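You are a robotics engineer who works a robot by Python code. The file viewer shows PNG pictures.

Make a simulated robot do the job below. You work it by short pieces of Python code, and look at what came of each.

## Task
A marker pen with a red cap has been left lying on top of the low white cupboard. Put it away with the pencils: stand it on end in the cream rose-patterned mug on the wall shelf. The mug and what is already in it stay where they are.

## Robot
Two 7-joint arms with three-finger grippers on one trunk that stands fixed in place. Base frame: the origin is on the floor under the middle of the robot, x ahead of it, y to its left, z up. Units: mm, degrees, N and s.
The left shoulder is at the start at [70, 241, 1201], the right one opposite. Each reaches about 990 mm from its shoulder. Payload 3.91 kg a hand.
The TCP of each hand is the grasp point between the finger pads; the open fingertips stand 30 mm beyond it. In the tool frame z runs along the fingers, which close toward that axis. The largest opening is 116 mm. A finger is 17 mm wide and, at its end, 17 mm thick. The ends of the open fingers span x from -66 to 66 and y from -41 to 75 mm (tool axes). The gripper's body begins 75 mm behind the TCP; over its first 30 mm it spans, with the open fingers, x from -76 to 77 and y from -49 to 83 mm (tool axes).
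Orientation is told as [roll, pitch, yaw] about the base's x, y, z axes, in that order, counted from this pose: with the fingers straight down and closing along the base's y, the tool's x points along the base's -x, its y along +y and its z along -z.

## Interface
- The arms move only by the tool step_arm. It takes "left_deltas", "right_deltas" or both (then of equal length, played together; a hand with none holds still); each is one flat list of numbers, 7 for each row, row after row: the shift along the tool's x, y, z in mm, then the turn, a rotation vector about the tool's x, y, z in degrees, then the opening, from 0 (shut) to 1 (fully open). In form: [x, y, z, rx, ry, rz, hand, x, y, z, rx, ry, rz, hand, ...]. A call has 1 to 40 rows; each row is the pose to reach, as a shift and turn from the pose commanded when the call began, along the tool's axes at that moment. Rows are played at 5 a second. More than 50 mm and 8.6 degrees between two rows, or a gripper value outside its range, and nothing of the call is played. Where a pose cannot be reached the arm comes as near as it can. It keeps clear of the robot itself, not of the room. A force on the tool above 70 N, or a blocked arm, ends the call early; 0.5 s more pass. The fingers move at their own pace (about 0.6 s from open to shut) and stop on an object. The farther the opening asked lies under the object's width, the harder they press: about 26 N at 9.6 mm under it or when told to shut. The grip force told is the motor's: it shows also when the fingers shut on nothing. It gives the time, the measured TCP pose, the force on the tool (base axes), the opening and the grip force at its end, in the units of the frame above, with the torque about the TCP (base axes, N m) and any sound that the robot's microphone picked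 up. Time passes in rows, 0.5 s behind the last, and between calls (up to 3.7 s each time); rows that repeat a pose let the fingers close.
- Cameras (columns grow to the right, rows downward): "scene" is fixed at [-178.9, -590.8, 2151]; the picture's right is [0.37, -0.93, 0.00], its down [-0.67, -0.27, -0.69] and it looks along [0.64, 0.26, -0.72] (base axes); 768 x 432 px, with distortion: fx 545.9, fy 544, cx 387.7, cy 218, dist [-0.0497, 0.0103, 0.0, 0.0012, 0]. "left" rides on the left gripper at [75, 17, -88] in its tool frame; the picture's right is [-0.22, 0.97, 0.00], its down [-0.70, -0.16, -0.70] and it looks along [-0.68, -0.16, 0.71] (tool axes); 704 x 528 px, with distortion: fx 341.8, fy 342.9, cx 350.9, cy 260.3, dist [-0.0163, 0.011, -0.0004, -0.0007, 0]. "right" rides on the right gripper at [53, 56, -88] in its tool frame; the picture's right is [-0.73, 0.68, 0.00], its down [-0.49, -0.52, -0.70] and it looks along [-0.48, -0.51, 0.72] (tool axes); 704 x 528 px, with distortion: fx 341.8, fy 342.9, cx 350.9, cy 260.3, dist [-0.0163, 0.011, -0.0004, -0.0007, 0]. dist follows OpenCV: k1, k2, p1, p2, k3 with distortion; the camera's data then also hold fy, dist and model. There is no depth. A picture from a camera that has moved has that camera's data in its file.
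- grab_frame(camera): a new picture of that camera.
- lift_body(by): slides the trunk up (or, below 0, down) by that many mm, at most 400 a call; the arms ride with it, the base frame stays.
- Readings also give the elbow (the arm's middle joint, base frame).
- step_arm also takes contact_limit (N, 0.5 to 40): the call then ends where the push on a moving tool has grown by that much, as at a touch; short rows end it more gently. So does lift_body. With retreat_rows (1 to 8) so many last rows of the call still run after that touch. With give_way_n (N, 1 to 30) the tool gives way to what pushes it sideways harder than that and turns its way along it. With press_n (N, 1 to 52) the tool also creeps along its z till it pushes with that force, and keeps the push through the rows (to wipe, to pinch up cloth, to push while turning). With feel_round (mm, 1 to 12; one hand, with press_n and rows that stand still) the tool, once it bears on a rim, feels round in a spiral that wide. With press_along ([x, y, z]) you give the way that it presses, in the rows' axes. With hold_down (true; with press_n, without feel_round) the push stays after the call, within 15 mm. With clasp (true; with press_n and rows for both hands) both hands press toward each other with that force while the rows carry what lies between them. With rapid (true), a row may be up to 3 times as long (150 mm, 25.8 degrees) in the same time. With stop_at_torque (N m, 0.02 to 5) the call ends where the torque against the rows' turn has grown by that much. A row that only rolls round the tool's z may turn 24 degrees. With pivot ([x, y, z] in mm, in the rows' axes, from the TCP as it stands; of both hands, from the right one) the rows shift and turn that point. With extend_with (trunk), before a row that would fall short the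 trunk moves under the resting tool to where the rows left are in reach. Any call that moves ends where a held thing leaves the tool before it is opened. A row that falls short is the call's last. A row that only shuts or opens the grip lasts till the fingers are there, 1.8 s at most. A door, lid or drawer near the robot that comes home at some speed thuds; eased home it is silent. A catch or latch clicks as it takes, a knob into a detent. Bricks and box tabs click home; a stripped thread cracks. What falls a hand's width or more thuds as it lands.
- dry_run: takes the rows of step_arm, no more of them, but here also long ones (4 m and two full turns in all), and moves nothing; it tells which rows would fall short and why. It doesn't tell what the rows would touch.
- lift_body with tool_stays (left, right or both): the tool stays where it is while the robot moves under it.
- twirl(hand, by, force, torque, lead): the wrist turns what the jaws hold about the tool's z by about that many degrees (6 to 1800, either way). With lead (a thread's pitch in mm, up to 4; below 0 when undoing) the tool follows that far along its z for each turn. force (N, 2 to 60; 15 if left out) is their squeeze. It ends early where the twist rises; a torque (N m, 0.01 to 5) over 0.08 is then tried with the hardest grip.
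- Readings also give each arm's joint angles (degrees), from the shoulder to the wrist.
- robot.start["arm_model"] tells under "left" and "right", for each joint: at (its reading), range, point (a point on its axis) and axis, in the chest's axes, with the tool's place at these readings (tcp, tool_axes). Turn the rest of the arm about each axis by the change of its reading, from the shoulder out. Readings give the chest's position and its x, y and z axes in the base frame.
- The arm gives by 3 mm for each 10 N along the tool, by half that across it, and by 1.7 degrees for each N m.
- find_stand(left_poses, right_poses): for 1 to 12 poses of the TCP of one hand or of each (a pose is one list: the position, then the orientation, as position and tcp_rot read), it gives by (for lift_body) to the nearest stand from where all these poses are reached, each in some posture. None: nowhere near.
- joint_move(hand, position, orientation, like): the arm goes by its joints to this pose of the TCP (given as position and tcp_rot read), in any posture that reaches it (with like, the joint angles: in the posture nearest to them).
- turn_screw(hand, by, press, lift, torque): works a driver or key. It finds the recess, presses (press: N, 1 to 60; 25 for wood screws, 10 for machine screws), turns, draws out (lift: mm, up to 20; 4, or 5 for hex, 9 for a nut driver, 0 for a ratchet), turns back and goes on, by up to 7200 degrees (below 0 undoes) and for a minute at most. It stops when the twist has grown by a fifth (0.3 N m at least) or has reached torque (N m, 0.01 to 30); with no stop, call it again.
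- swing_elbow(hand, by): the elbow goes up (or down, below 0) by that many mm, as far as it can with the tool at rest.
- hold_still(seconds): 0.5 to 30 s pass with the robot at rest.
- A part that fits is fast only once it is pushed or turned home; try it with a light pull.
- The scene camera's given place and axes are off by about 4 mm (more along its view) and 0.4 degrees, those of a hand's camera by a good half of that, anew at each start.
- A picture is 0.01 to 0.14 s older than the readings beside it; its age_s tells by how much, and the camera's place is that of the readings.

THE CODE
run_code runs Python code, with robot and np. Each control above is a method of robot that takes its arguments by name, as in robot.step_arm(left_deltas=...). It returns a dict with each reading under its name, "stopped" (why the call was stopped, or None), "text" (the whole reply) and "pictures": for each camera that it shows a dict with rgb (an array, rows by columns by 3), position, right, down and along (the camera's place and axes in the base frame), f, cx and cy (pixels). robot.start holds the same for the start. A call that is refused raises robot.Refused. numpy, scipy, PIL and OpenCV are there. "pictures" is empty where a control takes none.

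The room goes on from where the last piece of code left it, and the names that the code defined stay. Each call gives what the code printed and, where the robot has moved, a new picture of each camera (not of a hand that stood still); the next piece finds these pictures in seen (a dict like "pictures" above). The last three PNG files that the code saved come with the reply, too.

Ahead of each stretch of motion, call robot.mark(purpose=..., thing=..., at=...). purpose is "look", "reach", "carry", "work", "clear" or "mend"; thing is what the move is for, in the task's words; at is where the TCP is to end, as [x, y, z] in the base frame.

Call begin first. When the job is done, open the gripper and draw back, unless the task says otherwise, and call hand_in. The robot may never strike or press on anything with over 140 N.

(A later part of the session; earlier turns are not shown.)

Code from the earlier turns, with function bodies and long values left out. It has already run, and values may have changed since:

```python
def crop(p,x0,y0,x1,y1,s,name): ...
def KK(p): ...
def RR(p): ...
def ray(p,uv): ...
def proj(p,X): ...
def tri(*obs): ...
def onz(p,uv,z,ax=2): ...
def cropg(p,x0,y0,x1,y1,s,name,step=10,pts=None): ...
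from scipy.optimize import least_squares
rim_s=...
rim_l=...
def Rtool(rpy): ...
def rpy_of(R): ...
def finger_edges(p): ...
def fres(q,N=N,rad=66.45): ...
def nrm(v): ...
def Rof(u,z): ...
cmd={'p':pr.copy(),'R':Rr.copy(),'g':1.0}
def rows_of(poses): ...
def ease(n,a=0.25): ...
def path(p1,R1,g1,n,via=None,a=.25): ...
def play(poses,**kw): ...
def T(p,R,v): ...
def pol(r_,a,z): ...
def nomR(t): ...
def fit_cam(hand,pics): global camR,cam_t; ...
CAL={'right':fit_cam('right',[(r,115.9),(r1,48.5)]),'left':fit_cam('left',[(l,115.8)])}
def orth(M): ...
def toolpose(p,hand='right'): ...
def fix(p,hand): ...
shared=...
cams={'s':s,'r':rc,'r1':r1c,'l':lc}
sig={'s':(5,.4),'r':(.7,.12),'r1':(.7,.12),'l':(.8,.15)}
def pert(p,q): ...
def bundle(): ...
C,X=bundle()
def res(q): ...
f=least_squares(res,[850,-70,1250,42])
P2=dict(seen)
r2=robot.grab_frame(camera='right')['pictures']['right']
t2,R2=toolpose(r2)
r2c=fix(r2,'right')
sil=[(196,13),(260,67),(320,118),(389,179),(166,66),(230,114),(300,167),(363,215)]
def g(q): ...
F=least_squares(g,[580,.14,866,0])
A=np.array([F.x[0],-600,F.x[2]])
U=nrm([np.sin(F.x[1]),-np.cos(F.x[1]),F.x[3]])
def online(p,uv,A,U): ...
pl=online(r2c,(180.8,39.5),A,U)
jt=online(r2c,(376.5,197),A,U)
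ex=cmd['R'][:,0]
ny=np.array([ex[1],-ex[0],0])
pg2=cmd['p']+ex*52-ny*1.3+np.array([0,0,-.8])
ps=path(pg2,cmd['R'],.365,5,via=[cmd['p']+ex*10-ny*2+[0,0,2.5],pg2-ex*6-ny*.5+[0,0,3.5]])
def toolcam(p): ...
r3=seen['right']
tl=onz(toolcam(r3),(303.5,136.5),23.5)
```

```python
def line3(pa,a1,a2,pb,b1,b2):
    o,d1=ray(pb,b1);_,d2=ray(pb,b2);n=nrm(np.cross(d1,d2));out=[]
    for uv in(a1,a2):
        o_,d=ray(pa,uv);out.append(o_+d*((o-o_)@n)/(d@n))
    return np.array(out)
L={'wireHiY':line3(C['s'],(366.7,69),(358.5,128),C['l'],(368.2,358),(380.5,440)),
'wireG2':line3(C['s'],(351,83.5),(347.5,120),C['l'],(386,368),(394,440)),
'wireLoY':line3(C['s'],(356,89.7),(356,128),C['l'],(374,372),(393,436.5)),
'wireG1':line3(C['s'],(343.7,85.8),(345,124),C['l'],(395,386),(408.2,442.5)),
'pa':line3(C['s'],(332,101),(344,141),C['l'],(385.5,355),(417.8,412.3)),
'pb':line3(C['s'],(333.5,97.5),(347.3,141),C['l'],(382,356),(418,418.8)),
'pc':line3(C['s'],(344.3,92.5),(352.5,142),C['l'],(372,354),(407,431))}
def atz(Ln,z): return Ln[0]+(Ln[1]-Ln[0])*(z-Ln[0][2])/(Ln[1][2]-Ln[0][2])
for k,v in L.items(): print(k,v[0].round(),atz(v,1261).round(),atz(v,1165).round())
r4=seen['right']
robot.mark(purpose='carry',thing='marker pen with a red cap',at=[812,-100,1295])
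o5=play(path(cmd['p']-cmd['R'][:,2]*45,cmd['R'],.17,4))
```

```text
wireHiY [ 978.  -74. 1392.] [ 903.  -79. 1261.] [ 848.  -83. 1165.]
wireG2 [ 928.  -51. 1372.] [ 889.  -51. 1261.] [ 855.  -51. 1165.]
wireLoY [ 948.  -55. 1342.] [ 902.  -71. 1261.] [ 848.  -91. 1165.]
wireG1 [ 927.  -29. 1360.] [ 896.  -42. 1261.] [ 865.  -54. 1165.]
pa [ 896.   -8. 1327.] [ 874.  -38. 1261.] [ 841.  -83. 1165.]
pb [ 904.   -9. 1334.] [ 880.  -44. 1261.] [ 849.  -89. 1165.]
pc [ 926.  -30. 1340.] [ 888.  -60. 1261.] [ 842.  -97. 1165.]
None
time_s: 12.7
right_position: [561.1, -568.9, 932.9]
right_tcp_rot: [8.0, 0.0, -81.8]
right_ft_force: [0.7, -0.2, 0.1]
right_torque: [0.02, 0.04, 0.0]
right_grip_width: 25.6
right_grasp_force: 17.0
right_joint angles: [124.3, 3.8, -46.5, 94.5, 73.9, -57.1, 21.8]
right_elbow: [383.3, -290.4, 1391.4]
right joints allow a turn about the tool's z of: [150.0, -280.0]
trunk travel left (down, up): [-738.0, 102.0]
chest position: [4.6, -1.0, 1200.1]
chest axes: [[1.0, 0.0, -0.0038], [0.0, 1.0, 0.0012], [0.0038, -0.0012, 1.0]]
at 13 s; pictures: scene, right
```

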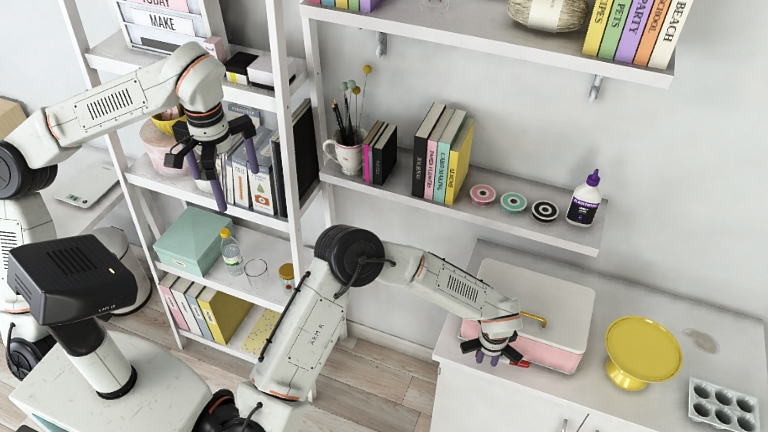

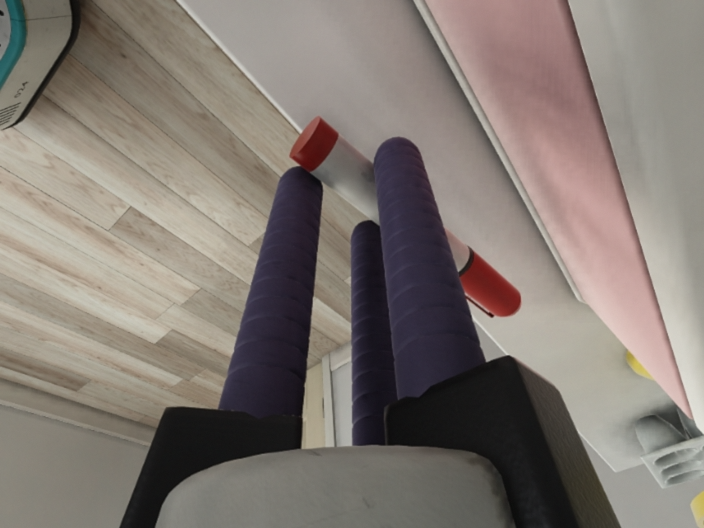

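```python
r5=seen['right']
cmd.update(p=toolpose(r5)[0]*.5+np.array(o5['right_position'])*.5)
yaw=np.radians(28);Rm=Rof([0,0,-1],np.array([np.cos(yaw),np.sin(yaw),0]))
END=np.array([-106,5.7,23.5])
phov=np.array([815,-80,1298])-Rm@END;print(phov)
ps=path(phov,Rm,.17,27,via=[[530,-570,1180],[600,-300,1404]])
pp=np.array([cmd['p']]+[p for p,R,g in ps]);print(np.linalg.norm(np.diff(pp,axis=0),axis=1).round())
print(np.array([p+R@END for p,R,g in ps])[::2].round())
pf=np.array([836,-68,1188])-Rm@END
d=robot.dry_run(right_deltas=rows_of(ps+[(pf+[0,0,100],Rm,.17),(pf,Rm,.17),(pf-Rm[:,2]*90+[0,0,15],Rm,.17)]));print(d['text'])
if d['text'].startswith('every'):
    robot.mark(purpose='carry',thing='marker pen with a red cap',at=pf.tolist())
    o6=play(ps)
```

```text
[ 791.57474366  -85.99978045 1404.        ]
[ 3.  8. 14. 19. 24. 30. 35. 37. 37. 38. 38. 39. 39. 40. 40. 40. 40. 41.
 41. 41. 40. 34. 28. 22. 16.  9.  3.]
[[ 583. -673.  912.]
 [ 579. -672.  930.]
 [ 572. -664.  964.]
 [ 566. -642. 1015.]
 [ 567. -604. 1068.]
 [ 575. -553. 1118.]
 [ 591. -491. 1164.]
 [ 616. -421. 1205.]
 [ 648. -345. 1239.]
 [ 689. -265. 1267.]
 [ 737. -186. 1286.]
 [ 779. -126. 1295.]
 [ 806.  -91. 1298.]
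 [ 815.  -80. 1298.]]
every row is in reach
None
time_s: 19.1
right_position: [790.5, -84.7, 1404.2]
right_tcp_rot: [46.3, 89.7, -105.5]
right_ft_force: [-0.6, 0.6, -0.2]
right_torque: [-0.02, 0.03, -0.01]
right_grip_width: 25.6
right_grasp_force: 16.6
right_joint angles: [161.3, -8.2, -0.3, 95.7, 145.9, -43.5, 58.4]
right_elbow: [215.8, -189.3, 1537.7]
right joints allow a turn about the tool's z of: [180.0, -20.0]
trunk travel left (down, up): [-738.0, 102.0]
chest position: [4.2, 0.0, 1200.4]
chest axes: [[1.0, 0.0, -0.0036], [0.0, 1.0, 0.0001], [0.0036, -0.0001, 1.0]]
at 19 s; pictures: scene, right
```

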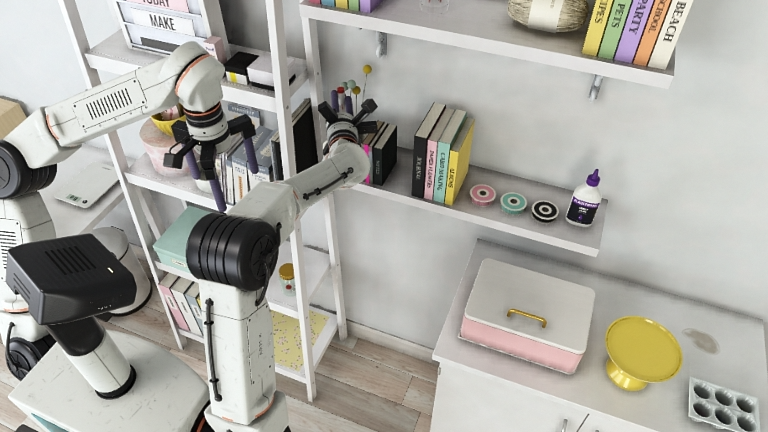

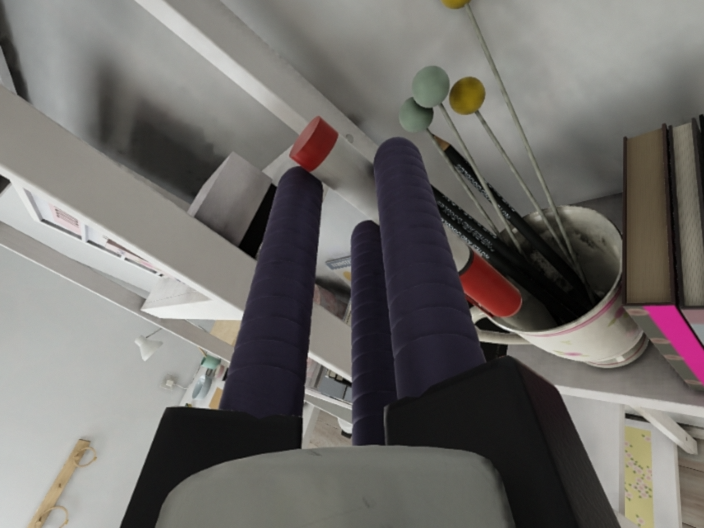

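```python
def avg(cam,n=5):
    fs=[robot.grab_frame(camera=cam)['pictures'][cam] for _ in range(n)];q=dict(fs[-1]);q['rgb']=np.mean([f['rgb'] for f in fs],0).astype(np.uint8);return q
def gam(p,g=.6): q=dict(p);q['rgb']=(255*(p['rgb']/255.)**g).astype(np.uint8);return q
r6=avg('right');l6=avg('left');r6c=fix(r6,'right');l6c=fix(l6,'left')
t6,R6=toolpose(r6);print(t6,R6.round(3),toolpose(l6,'left')[0])
circ=lambda q,n=24:[[q[0]+q[3]*np.cos(a),q[1]+q[3]*np.sin(a),q[2]] for a in np.linspace(0,2*np.pi,n,endpoint=False)]
cropg(gam(r6c),440,180,670,385,5,'a.png',20,circ(f.x)+[t6+R6@END])
cropg(gam(l6c,.8),300,285,440,450,6,'b.png',10,circ(f.x)+[t6+R6@END])
cropg(gam(r6c),380,0,580,220,4,'c.png',20)
```

```text
[ 790.20424406  -84.24978625 1404.52249167] [[ 0.002  0.472  0.881]
 [ 0.007 -0.881  0.472]
 [ 1.     0.005 -0.004]] [ 434.82790414   -5.88490515 1448.73580445]
at 19 s; pictures: a.png, b.png, c.png
```

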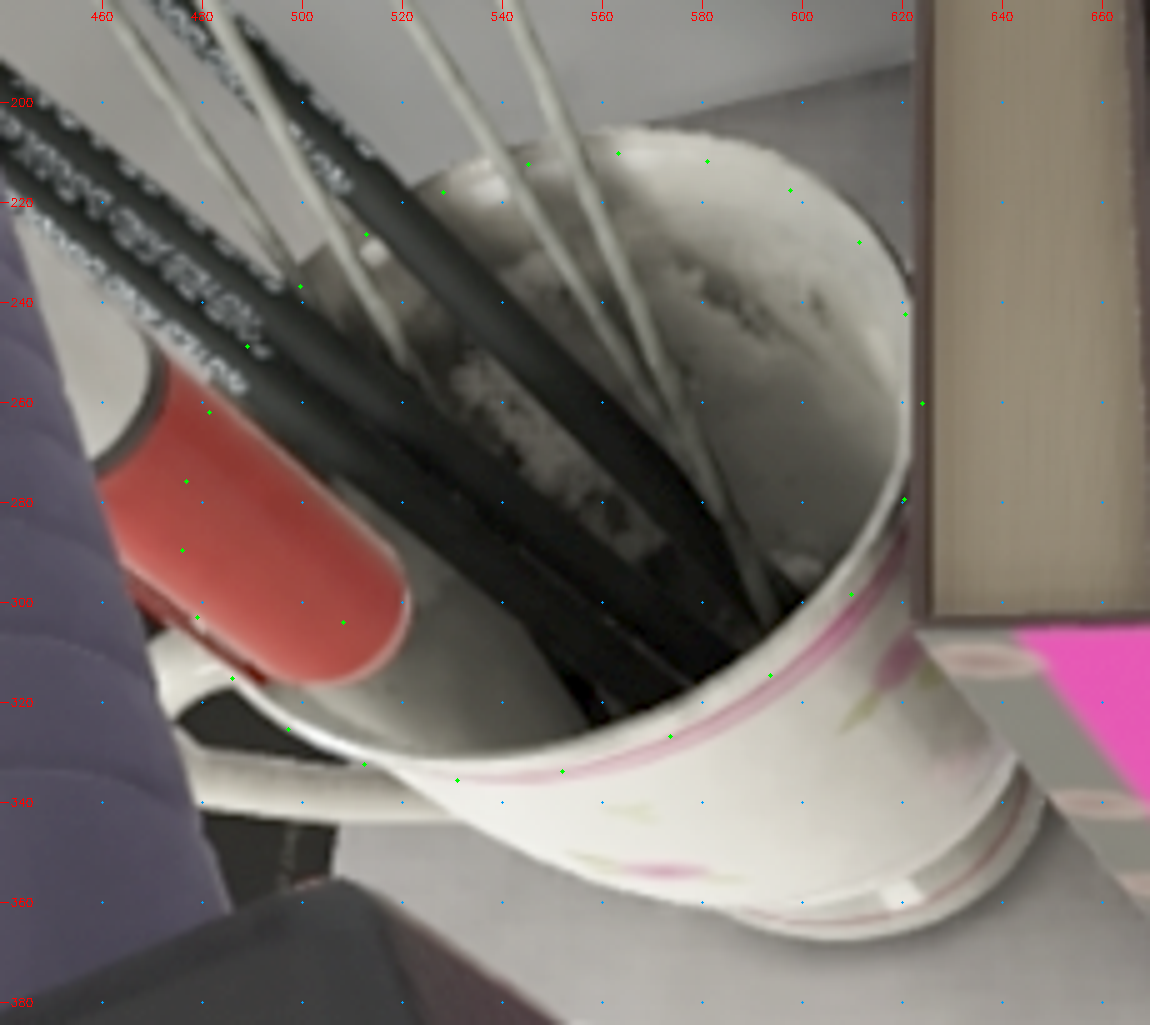

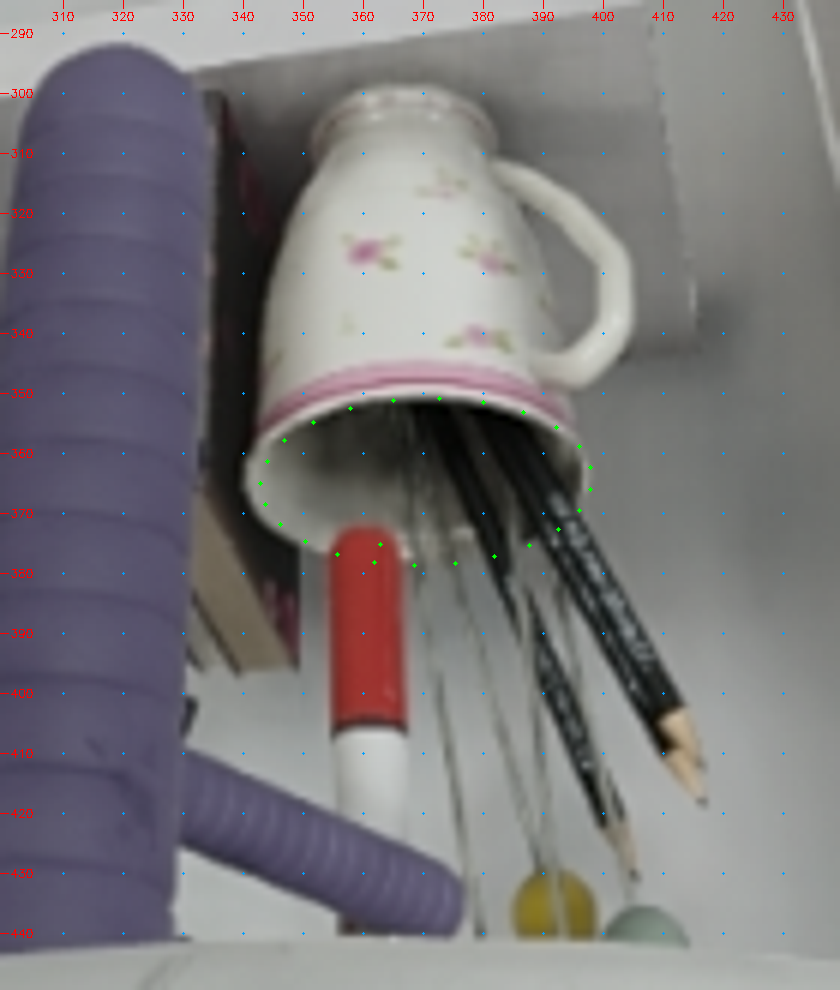

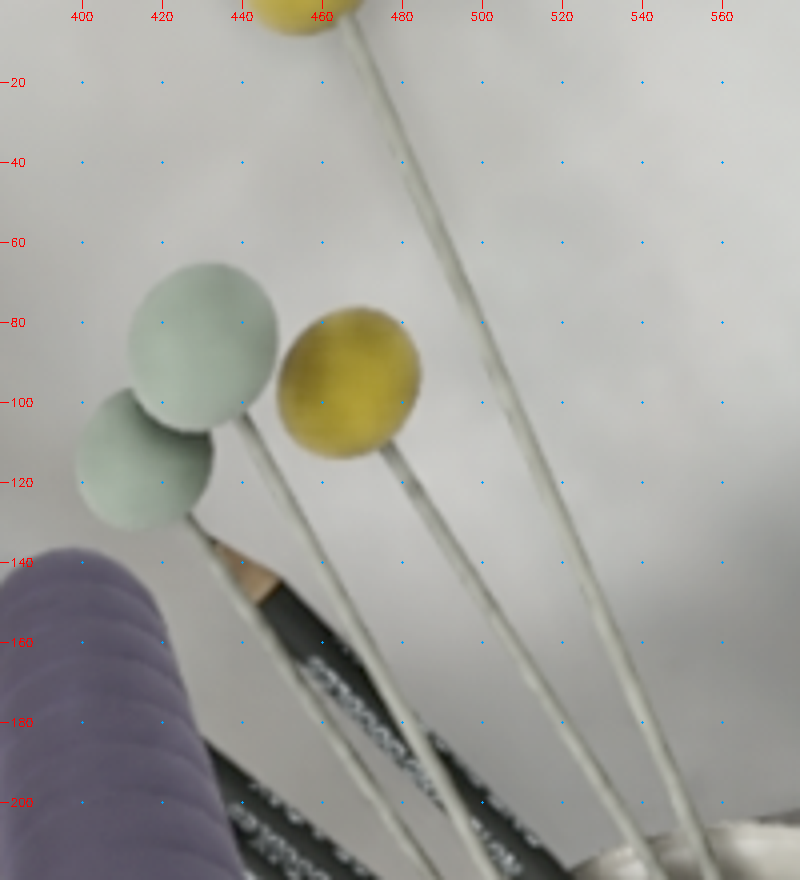

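```python
cams['r6']=r6c;sig['r6']=(.2,.05)
shared['grn']['r6']=(415.5,114);shared['yel']['r6']=(466.7,95.2);shared['pc']['r6']=(430,132);shared['bookF']['r6']=(623,304.5);shared['rose']['r6']=(572,354);shared['bookB']['r6']=(624,137.5)
shared['grn2']={'s':(351,83.5),'r6':(430.3,86.2)}
C,X=bundle()
for n in('grn','grn2','yel','pc','bookF','bookB','rose','shelfc'):print(n,X[n].round(1))
rim_r=[(500,233),(520,218),(545,208.5),(565,206),(590,210),(609.5,221),(620,238),(620.5,270),(611.5,290),(594.5,308),(570,323),(540,332),(515,331),(497,324),(487.5,316)]
def res(q):
    o=[]
    for p,pts,w in((C['s'],rim_s,.5),(C['l'],rim_l,.7),(C['r6'],rim_r,1.5)):
        for uv in pts:
            o_,d=ray(p,uv);Y=o_+d*(q[2]-o_[2])/d[2]; o.append(w*(np.hypot(Y[0]-q[0],Y[1]-q[1])-q[3]))
    return o
f=least_squares(res,[850,-70,1250,42]);print(f.x,np.abs(f.fun).max())
R6c=C['r6']
L={'wireHiY':line3(R6c,(466,3),(593,302),C['l'],(368.2,358),(380.5,440)),
'wireG2':line3(R6c,(440,103),(521,251),C['l'],(386,368),(394,440)),
'wireLoY':line3(R6c,(476,111),(570,260),C['l'],(374,372),(393,436.5)),
'wireG1':line3(R6c,(427,129),(498,234),C['l'],(395,386),(408.2,442.5)),
'pa':line3(R6c,(445,217),(565,315),C['l'],(385.5,355),(417.8,412.3)),
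'pb':line3(R6c,(445,202),(580,307),C['l'],(382,356),(418,418.8)),
'pc':line3(R6c,(432,134),(580,282),C['l'],(372,354),(407,431))}
for k,v in L.items(): print(k,v.round().tolist(),[atz(v,z).round()[:2].tolist() for z in(1262,1200,1165)])
# outer profile of the mug from the left camera's outline
cx,cy=f.x[:2]
for uv in[(344,345),(345.3,332),(348.5,321),(352.5,314),(355,310),(353,305),(383,306),(391,327),(393,340)]:
    o_,d=ray(C['l'],uv);t=((np.array([cx,cy])-o_[:2])@d[:2])/(d[:2]@d[:2]);Y=o_+d*t;print(uv,round(Y[2]),round(np.hypot(Y[0]-cx,Y[1]-cy),1))
print('pen end',tri((r6c,(507,304)),(l6c,(360.5,374))),t6+R6@END)
```

```text
s [ 7.87 -0.34 -0.33 -0.07  0.01 -0.09]
r [ 0.   -0.04  0.27 -0.02 -0.05 -0.  ]
r1 [-0.    0.21 -0.03  0.02 -0.   -0.  ]
l [ 0.17 -0.07  0.15 -0.05 -0.15  0.16]
r6 [ 0.   -0.01 -0.03 -0.01  0.    0.  ]
rms 0.3948029843001225 2.604668377690113
grn [ 927.8  -29.9 1360.5]
grn2 [ 932.6  -48.1 1369.2]
yel [ 946.5  -54.9 1343.2]
pc [ 925.9  -30.  1343.9]
bookF [ 821.8 -122.5 1276.3]
bookB [ 927.7 -123.  1278.2]
rose [ 815.6  -78.4 1214.9]
shelfc [ 809.3    5.8 1146.4]
[ 857.23675471  -73.29293359 1261.31846189   45.15810491] 1.759852861440887
wireHiY [[972.0, -75.0, 1382.0], [862.0, -82.0, 1195.0]] [[901.0, -79.0], [865.0, -82.0], [845.0, -83.0]]
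wireG2 [[924.0, -51.0, 1360.0], [882.0, -51.0, 1244.0]] [[888.0, -51.0], [866.0, -51.0], [853.0, -51.0]]
wireLoY [[940.0, -57.0, 1333.0], [879.0, -79.0, 1229.0]] [[898.0, -72.0], [862.0, -84.0], [842.0, -92.0]]
wireG1 [[924.0, -32.0, 1349.0], [888.0, -42.0, 1263.0]] [[887.0, -42.0], [861.0, -50.0], [846.0, -54.0]]
pa [[884.0, -21.0, 1300.0], [849.0, -67.0, 1202.0]] [[870.0, -39.0], [848.0, -68.0], [836.0, -84.0]]
pb [[893.0, -23.0, 1306.0], [857.0, -75.0, 1197.0]] [[879.0, -44.0], [858.0, -74.0], [846.0, -90.0]]
pc [[925.0, -30.0, 1342.0], [870.0, -79.0, 1212.0]] [[891.0, -61.0], [865.0, -84.0], [850.0, -97.0]]
(344, 345) 1226 42.7
(345.3, 332) 1200 40.9
(348.5, 321) 1176 35.5
(352.5, 314) 1160 28.3
(355, 310) 1151 23.7
(353, 305) 1140 27.4
(383, 306) 1145 28.5
(391, 327) 1192 39.6
(393, 340) 1219 40.9
pen end (array([ 811.8,  -80.5, 1298.6]), [2.1, 2.1]) [ 813.44410233  -78.86820182 1298.44851967]
at 19 s; pictures: none, as the robot has not moved
```

```python
print('handle top',tri((C['s'],(328,140.5)),(C['l'],(396,347.5))))
cmd.update(p=(t6+np.array(o6['right_position']))/2,R=orth(R6+Rtool(o6['right_tcp_rot'])))
Rf=cmd['R'];pf=np.array([833.5,-63.5,1187])-Rf@END;print(pf)
p0=cmd['p'].copy();ps=[]
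for t in ease(12,.2):
    k=min(1,t/.33);h=1-(1-k)**1.5*(1+.5*k)
    zf=(t*t/.4 if t<.2 else t-.1)/.9
    ps.append((np.r_[p0[:2]+(pf-p0)[:2]*h,p0[2]+(pf[2]-p0[2])*zf],Rf,.17))
print(np.array([p+R@END for p,R,g in ps]).round())
d=robot.dry_run(right_deltas=rows_of(ps+[(pf-Rf[:,2]*90+[0,0,15],Rf,.17)]));print(d['text'])
if d['text'].startswith('every'):
    robot.mark(purpose='carry',thing='marker pen with a red cap',at=pf.tolist())
    o7=play(ps,contact_limit=2.5)
    l7=fix(avg('left'),'left');cropg(gam(l7,.8),300,285,440,450,6,'a.png',10,circ(f.x))
```

```text
handle top (array([ 822.7,  -26.1, 1256.3]), [0.5, 0.5])
[ 810.25216476  -68.96405752 1293.06800758]
[[ 815.  -78. 1298.]
 [ 819.  -75. 1296.]
 [ 826.  -69. 1287.]
 [ 832.  -64. 1274.]
 [ 834.  -64. 1262.]
 [ 834.  -64. 1249.]
 [ 834.  -64. 1236.]
 [ 834.  -64. 1223.]
 [ 834.  -64. 1210.]
 [ 834.  -64. 1198.]
 [ 834.  -64. 1190.]
 [ 834.  -64. 1187.]]
every row is in reach
None
time_s: 24.6
right_position: [809.6, -69.3, 1293.5]
right_tcp_rot: [-41.2, 89.9, 166.9]
right_ft_force: [1.4, -0.8, 1.6]
right_torque: [-0.09, -0.11, -0.04]
right_grip_width: 25.6
right_grasp_force: 16.2
right_joint angles: [151.0, -8.1, 2.3, 97.9, 161.5, -52.1, 44.3]
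right_elbow: [277.7, -186.2, 1506.1]
right joints allow a turn about the tool's z of: [180.0, -20.0]
trunk travel left (down, up): [-738.0, 102.0]
chest position: [5.7, 0.5, 1200.7]
chest axes: [[1.0, 0.0, -0.0038], [0.0, 1.0, 0.0001], [0.0038, -0.0001, 1.0]]
at 25 s; pictures: scene, right, a.png
```

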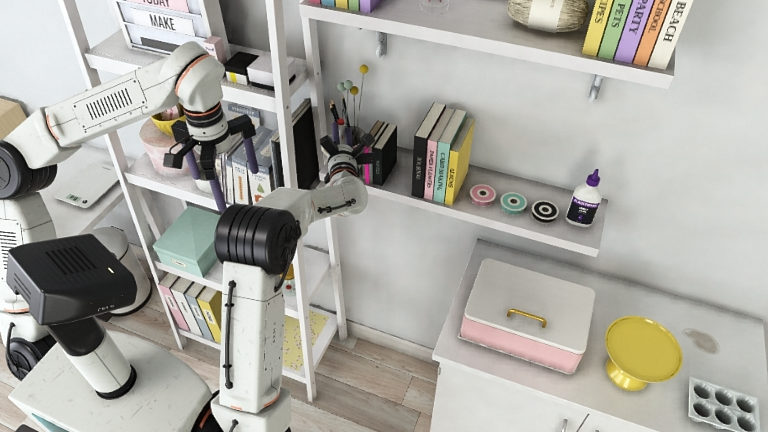

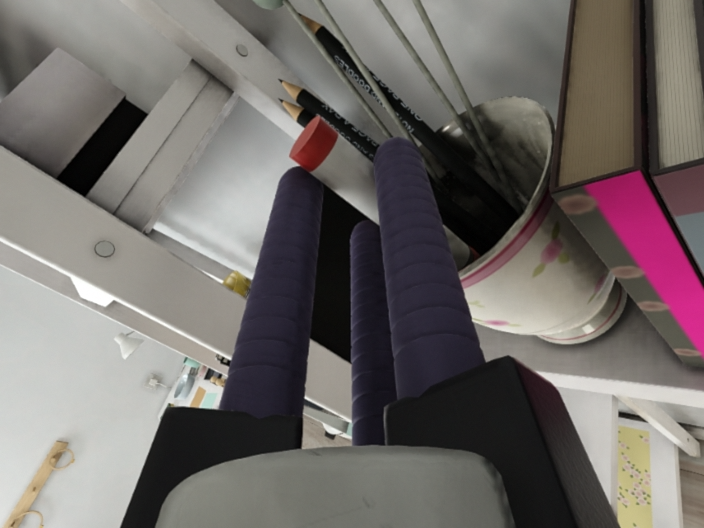

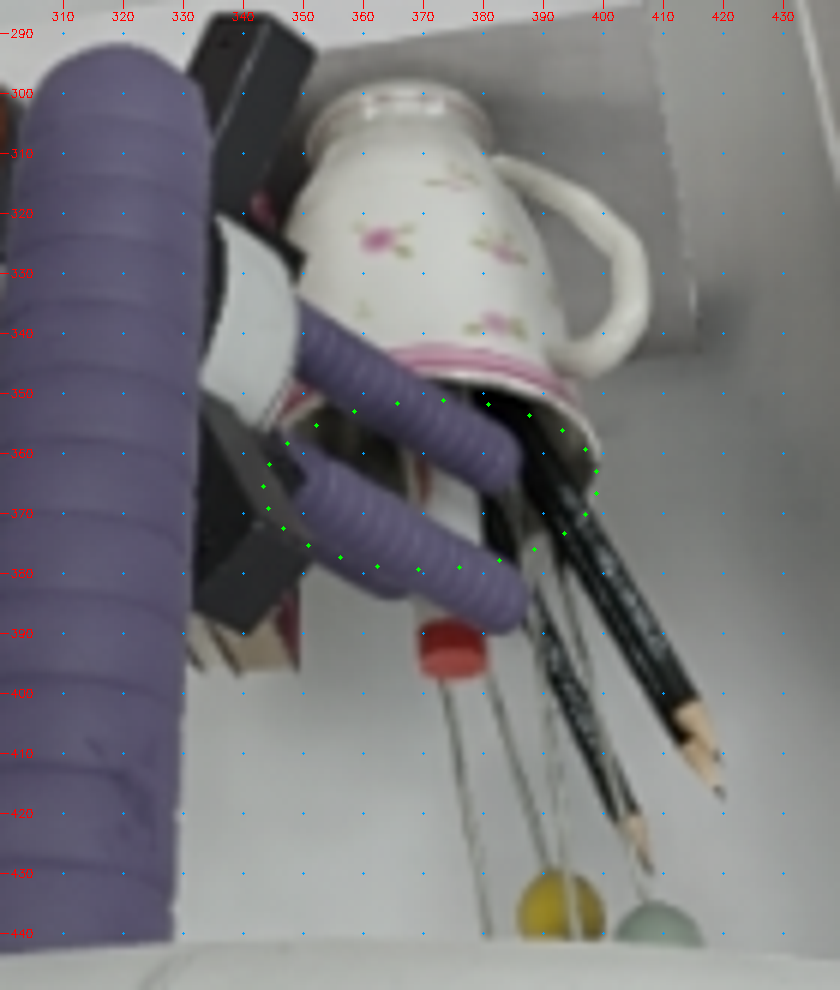

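```python
r7=avg('right');r7c=fix(r7,'right');s7=avg('scene')
t7,R7=toolpose(r7);print(t7,t7+R7@END)
cropg(gam(r7c),420,80,660,360,4,'a.png',20,circ(f.x)+[X['rose']]+circ([cx,cy,1146,27.5]))
cropg(s7,310,55,400,185,8,'b.png',10)
print('rose',tri((r7c,(497,323)),(l7,(362.5,324.3))),'before',tri((r6c,(572,354)),(l6c,(360.3,326.3))))
print('pc tip',tri((r7c,(297,12)),(l7,(408,430))),'before',tri((r6c,(430,132)),(l6c,(405.5,431))))
```

```text
[ 808.82333192  -68.6776942  1293.40032342] [ 832.08299563  -62.6585408  1187.36496216]
rose (array([ 809.5,  -75.8, 1213.5]), [1.4, 1.4]) before (array([ 814.9,  -79.7, 1213.1]), [2.3, 2.3])
pc tip (array([ 914.2,  -29.5, 1343.9]), [0.2, 0.2]) before (array([ 921.6,  -33.3, 1344.3]), [2.3, 2.3])
at 25 s; pictures: a.png, b.png
```

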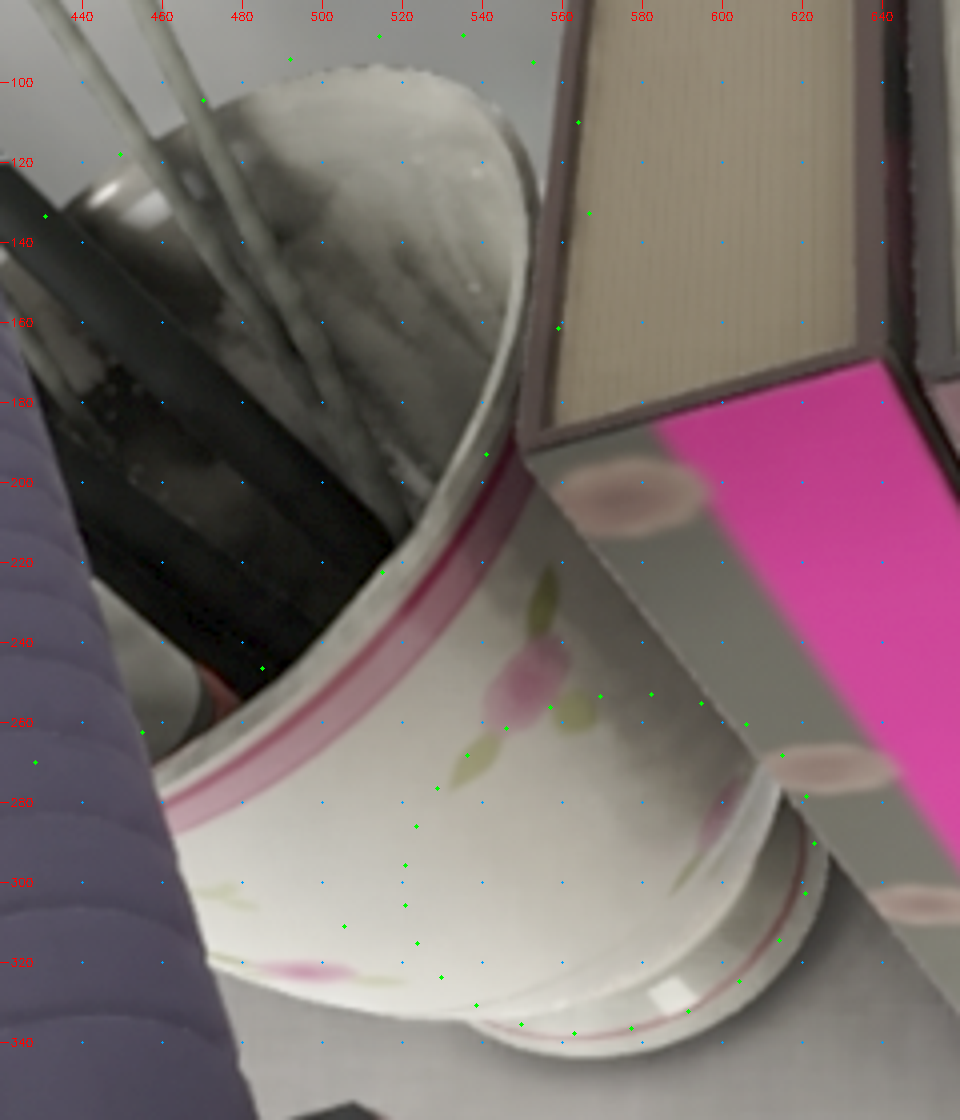

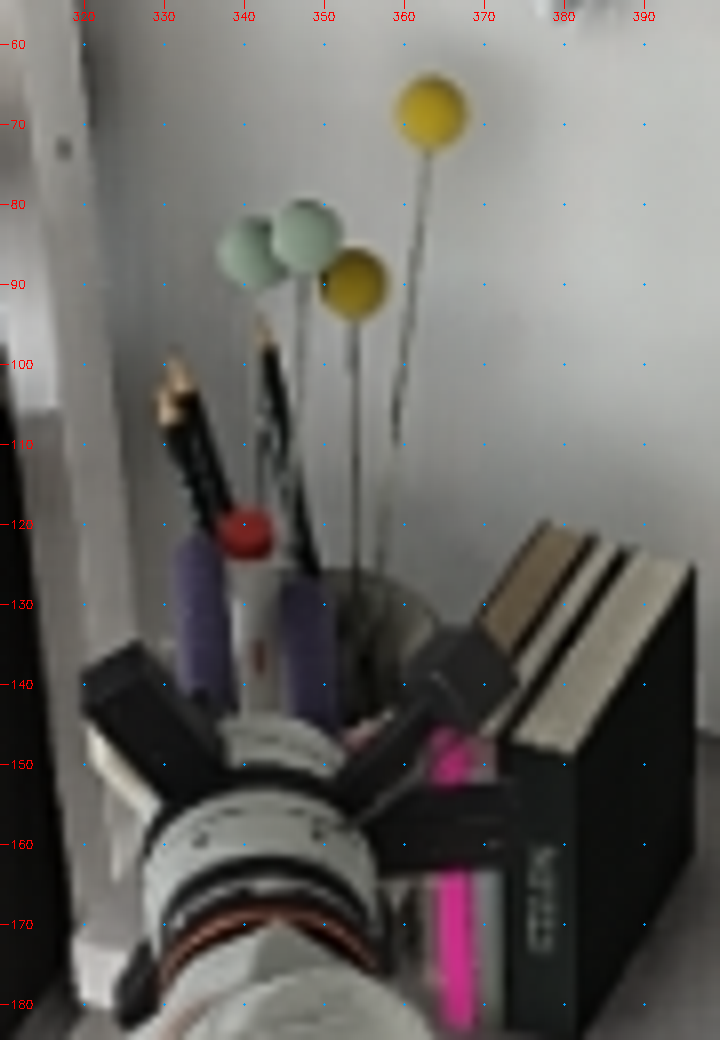

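```python
p0=cmd['p'].copy();dv=np.array([2.4,-1.3,1.5])
robot.mark(purpose='clear',thing='marker pen with a red cap',at=(p0+dv).tolist())
o8=play([(p0+dv*.4,Rf,.17),(p0+dv*.8,Rf,.17),(p0+dv,Rf,.21),(p0+dv,Rf,.245),(p0+dv,Rf,.275),(p0+dv,Rf,.305)])
l8=fix(avg('left'),'left');cropg(gam(l8,.8),300,285,440,450,6,'a.png',10,circ(f.x))
```

```text
None
time_s: 26.4
right_position: [812.0, -70.3, 1296.0]
right_tcp_rot: [-75.7, 89.9, 132.5]
right_ft_force: [-0.6, -0.2, 0.4]
right_mean force: [0.18, 0.16, 0.05]
right_torque: [-0.03, 0.02, -0.04]
right_grip_width: 35.3
right_grasp_force: 0.1
right_joint angles: [150.7, -7.8, 2.2, 97.2, 160.8, -51.7, 44.6]
right_elbow: [276.7, -190.3, 1505.7]
right joints allow a turn about the tool's z of: [180.0, -20.0]
trunk travel left (down, up): [-738.0, 102.0]
chest position: [5.6, 0.6, 1200.7]
chest axes: [[1.0, 0.0, -0.0037], [0.0, 1.0, 0.0], [0.0037, 0.0, 1.0]]
at 26 s; pictures: scene, right, a.png
```

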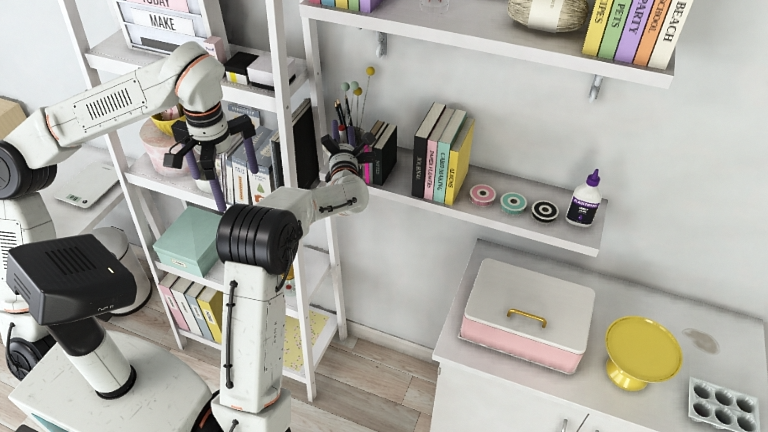

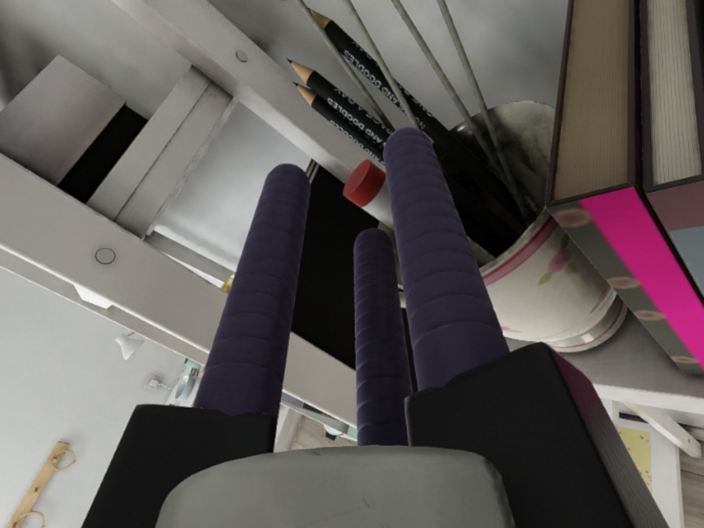

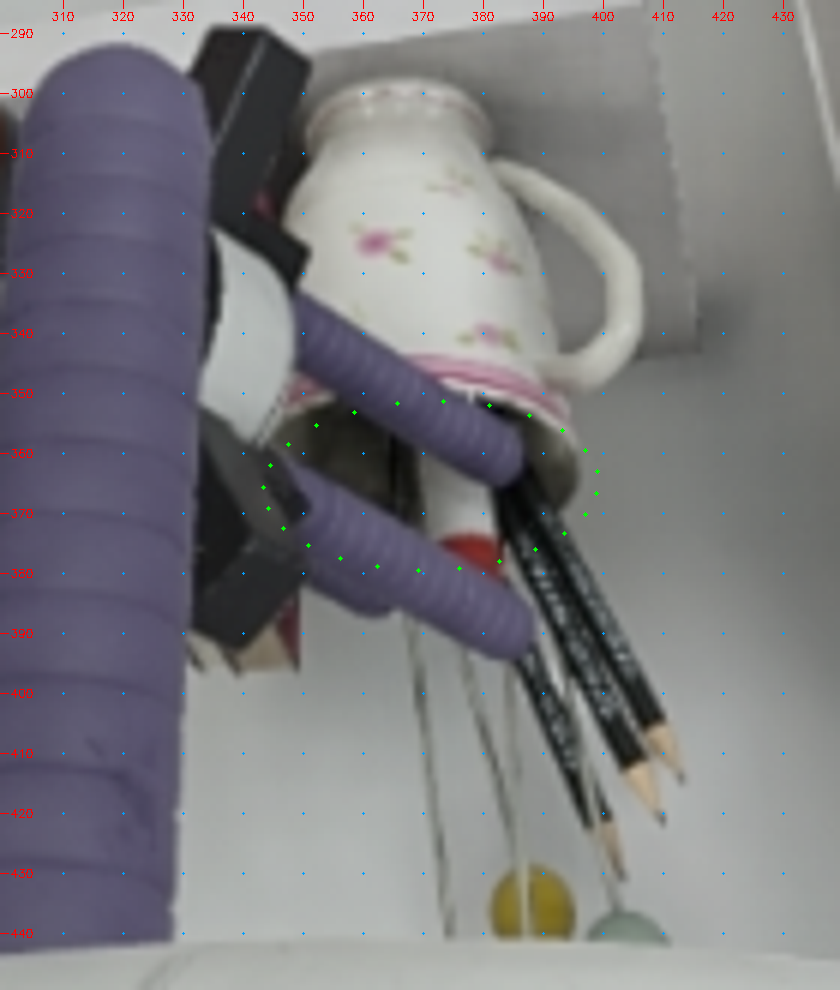

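```python
p0=cmd['p'].copy();ez=Rf[:,2]
back=[3,8,15,25,40,62,88,112,128,135];up=[1,3,5,8,12,17,22,26,29,30];op=[.305,.305,.305,.305,.305,.42,.62,.82,.95,1]
ps=[(p0-ez*b+[0,-.15*max(0,b-40),u],Rf,g) for b,u,g in zip(back,up,op)]
d=robot.dry_run(right_deltas=rows_of(ps));print(d['text'])
if d['text'].startswith('every'):
    robot.mark(purpose='clear',thing='marker pen with a red cap',at=ps[-1][0].tolist())
    o9=play(ps)
    l9=fix(avg('left'),'left');cropg(gam(l9,.8),300,285,440,450,6,'a.png',10,circ(f.x))
    s9=avg('scene');cropg(s9,310,55,400,185,8,'b.png',10)
```

```text
every row is in reach
None
time_s: 28.9
right_position: [693.7, -148.9, 1324.1]
right_tcp_rot: [11.9, 90.0, -140.0]
right_ft_force: [-0.1, 1.0, 0.3]
right_torque: [0.0, 0.0, 0.04]
right_grip_width: 116.0
right_grasp_force: 0.0
right_joint angles: [168.6, -0.5, -2.3, 119.5, 154.2, -58.0, 46.1]
right_elbow: [173.8, -237.5, 1556.9]
right joints allow a turn about the tool's z of: [180.0, -50.0]
trunk travel left (down, up): [-738.0, 102.0]
chest position: [4.4, -0.2, 1199.7]
chest axes: [[1.0, 0.0, -0.0032], [0.0, 1.0, 0.0004], [0.0032, -0.0004, 1.0]]
at 29 s; pictures: scene, right, a.png, b.png
```

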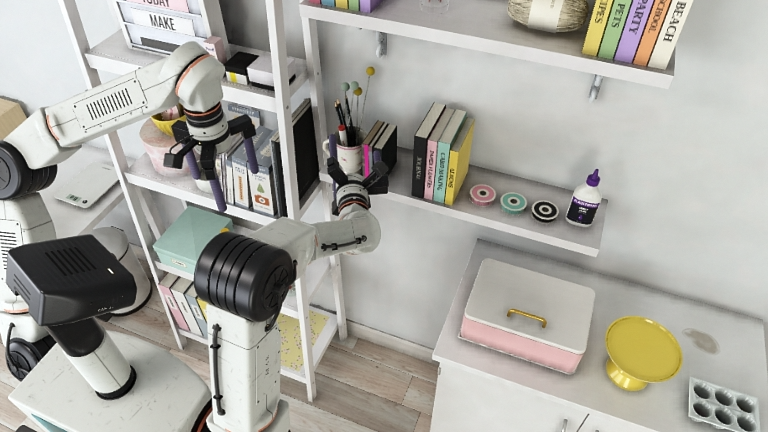

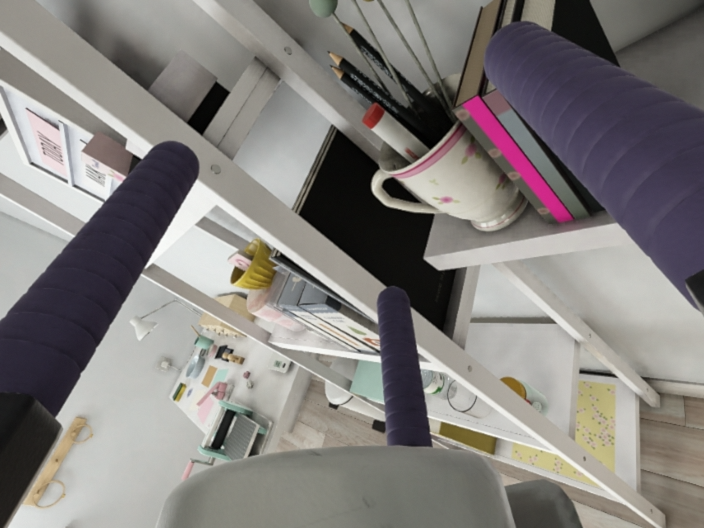

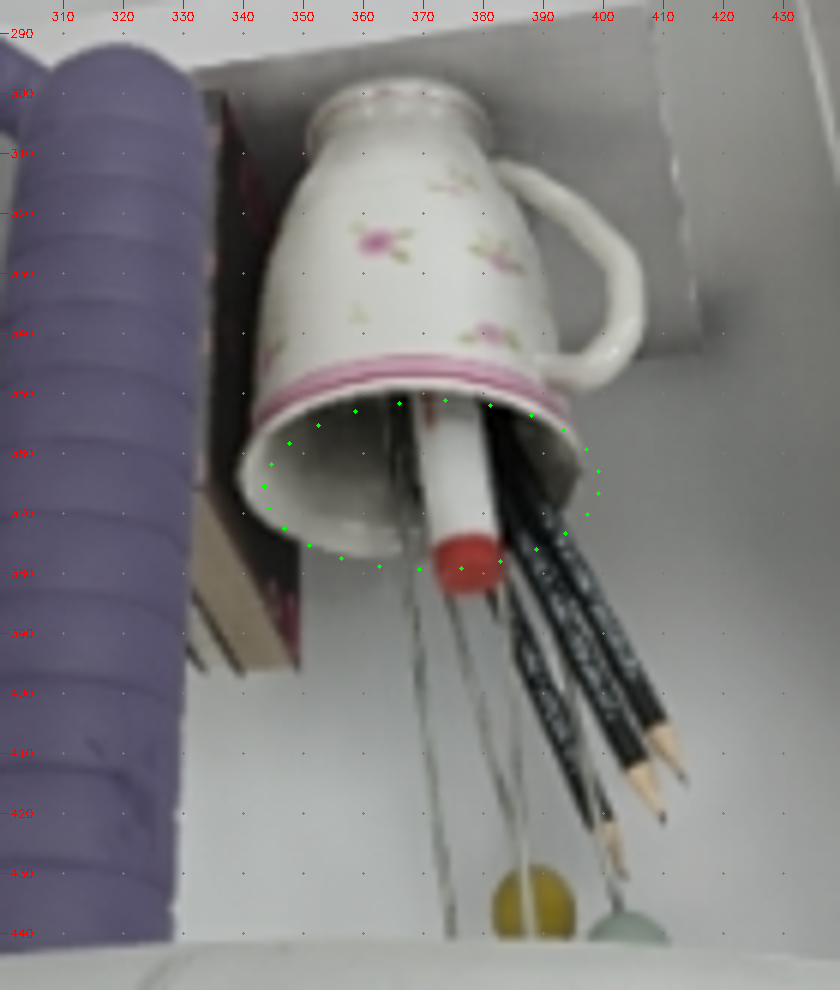

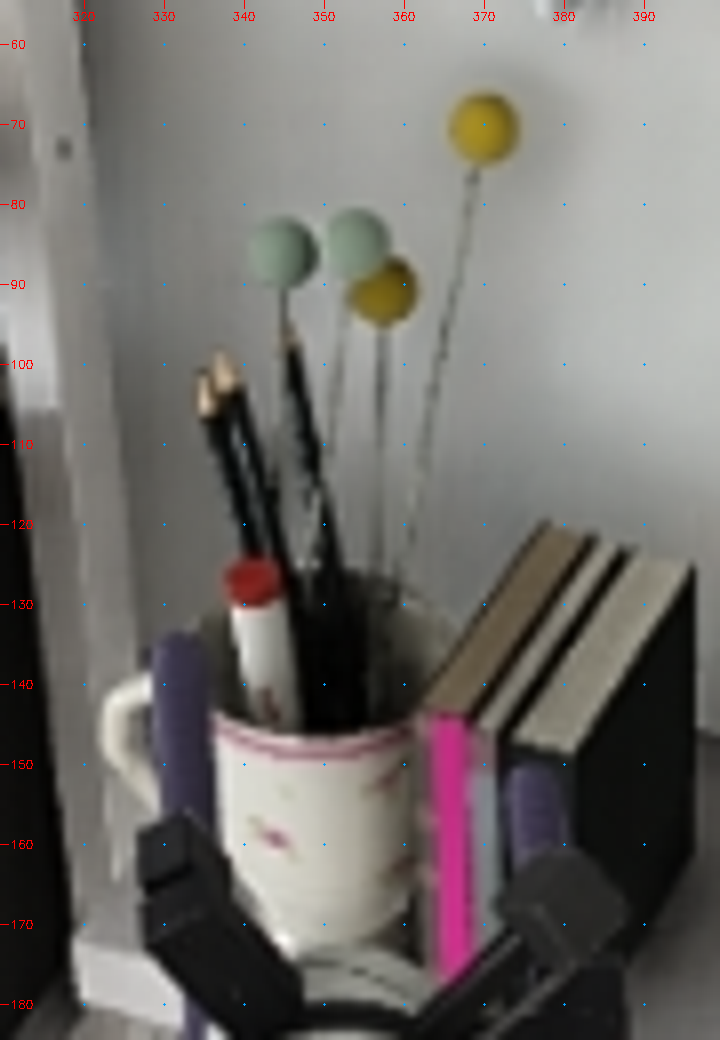

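```python
r9c=fix(avg('right'),'right')
top=tri((r9c,(371,114)),(l9,(377.7,379.5)),(C['s'],(341,126.3)));print('top',top)
Ln=line3(r9c,(371,114),(418,154),l9,(377.7,379.5),(374,351));u=nrm(Ln[1]-Ln[0]);print('lean',np.degrees(np.arccos(-u[2])),'lower end',top[0]+135*u)
print('rose',tri((r9c,(446,199)),(l9,(362.3,324.7)),(C['s'],(343.6,159))),X['rose'])
print('yellow',tri((l9,(388.4,436.3)),(C['s'],(357.4,90.8))),X['yel'])
print('pencil tip',tri((r9c,(339,21)),(l9,(403.5,431))),X['pc'])
cropg(gam(r9c,.8),310,0,560,250,4,'a.png',20)
```

```text
top (array([ 838.8,  -60.1, 1296.5]), [0.8, 2.3, 3.0])
lean 4.144802732879606 lower end [ 840.10882139  -69.76926757 1161.85308302]
rose (array([ 809.5,  -76.3, 1215.6]), [1.0, 2.5, 2.5]) [ 815.64302751  -78.38154911 1214.85657307]
yellow (array([ 939.7,  -62.9, 1343.7]), [2.2, 2.2]) [ 946.49843458  -54.89445188 1343.20506527]
pencil tip (array([ 916.4,  -37.1, 1343.5]), [0.1, 0.1]) [ 925.92088577  -30.00241996 1343.93738327]
at 29 s; pictures: a.png
```

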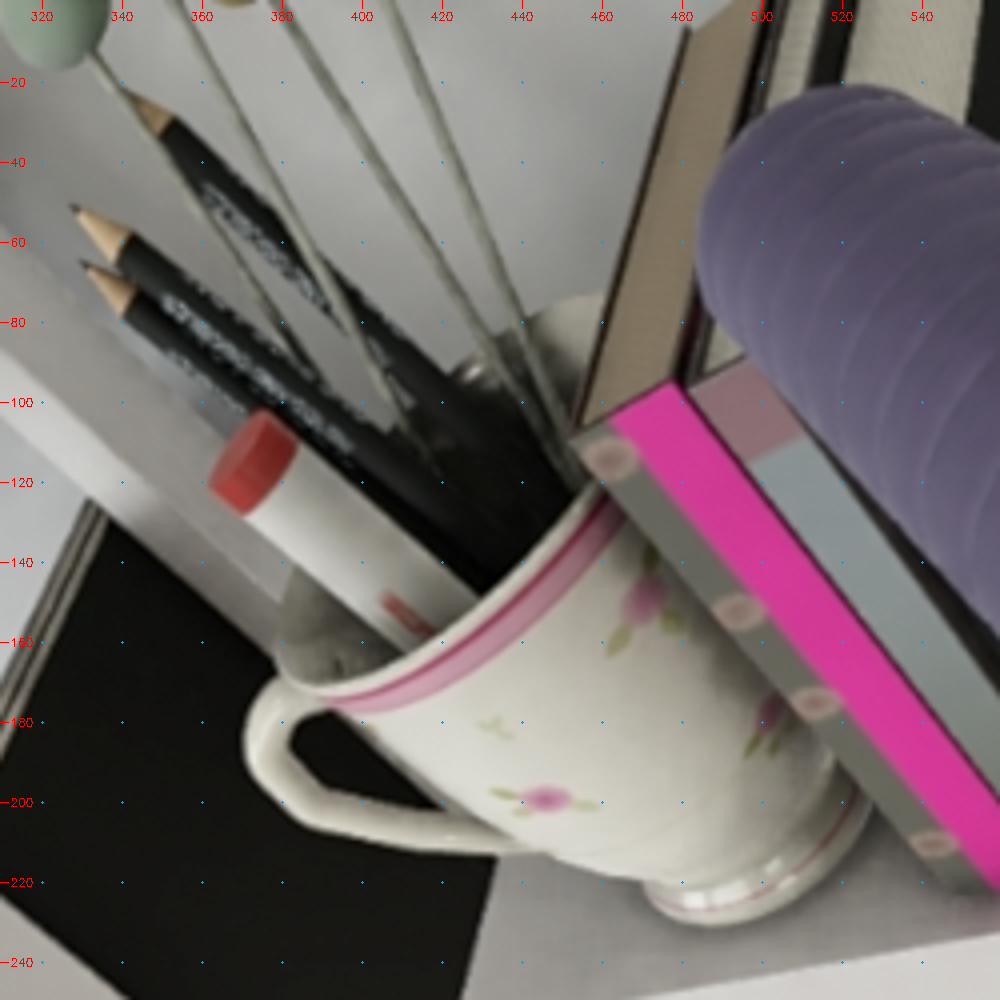

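Request:
hand_in()

```text
Handed in.
```

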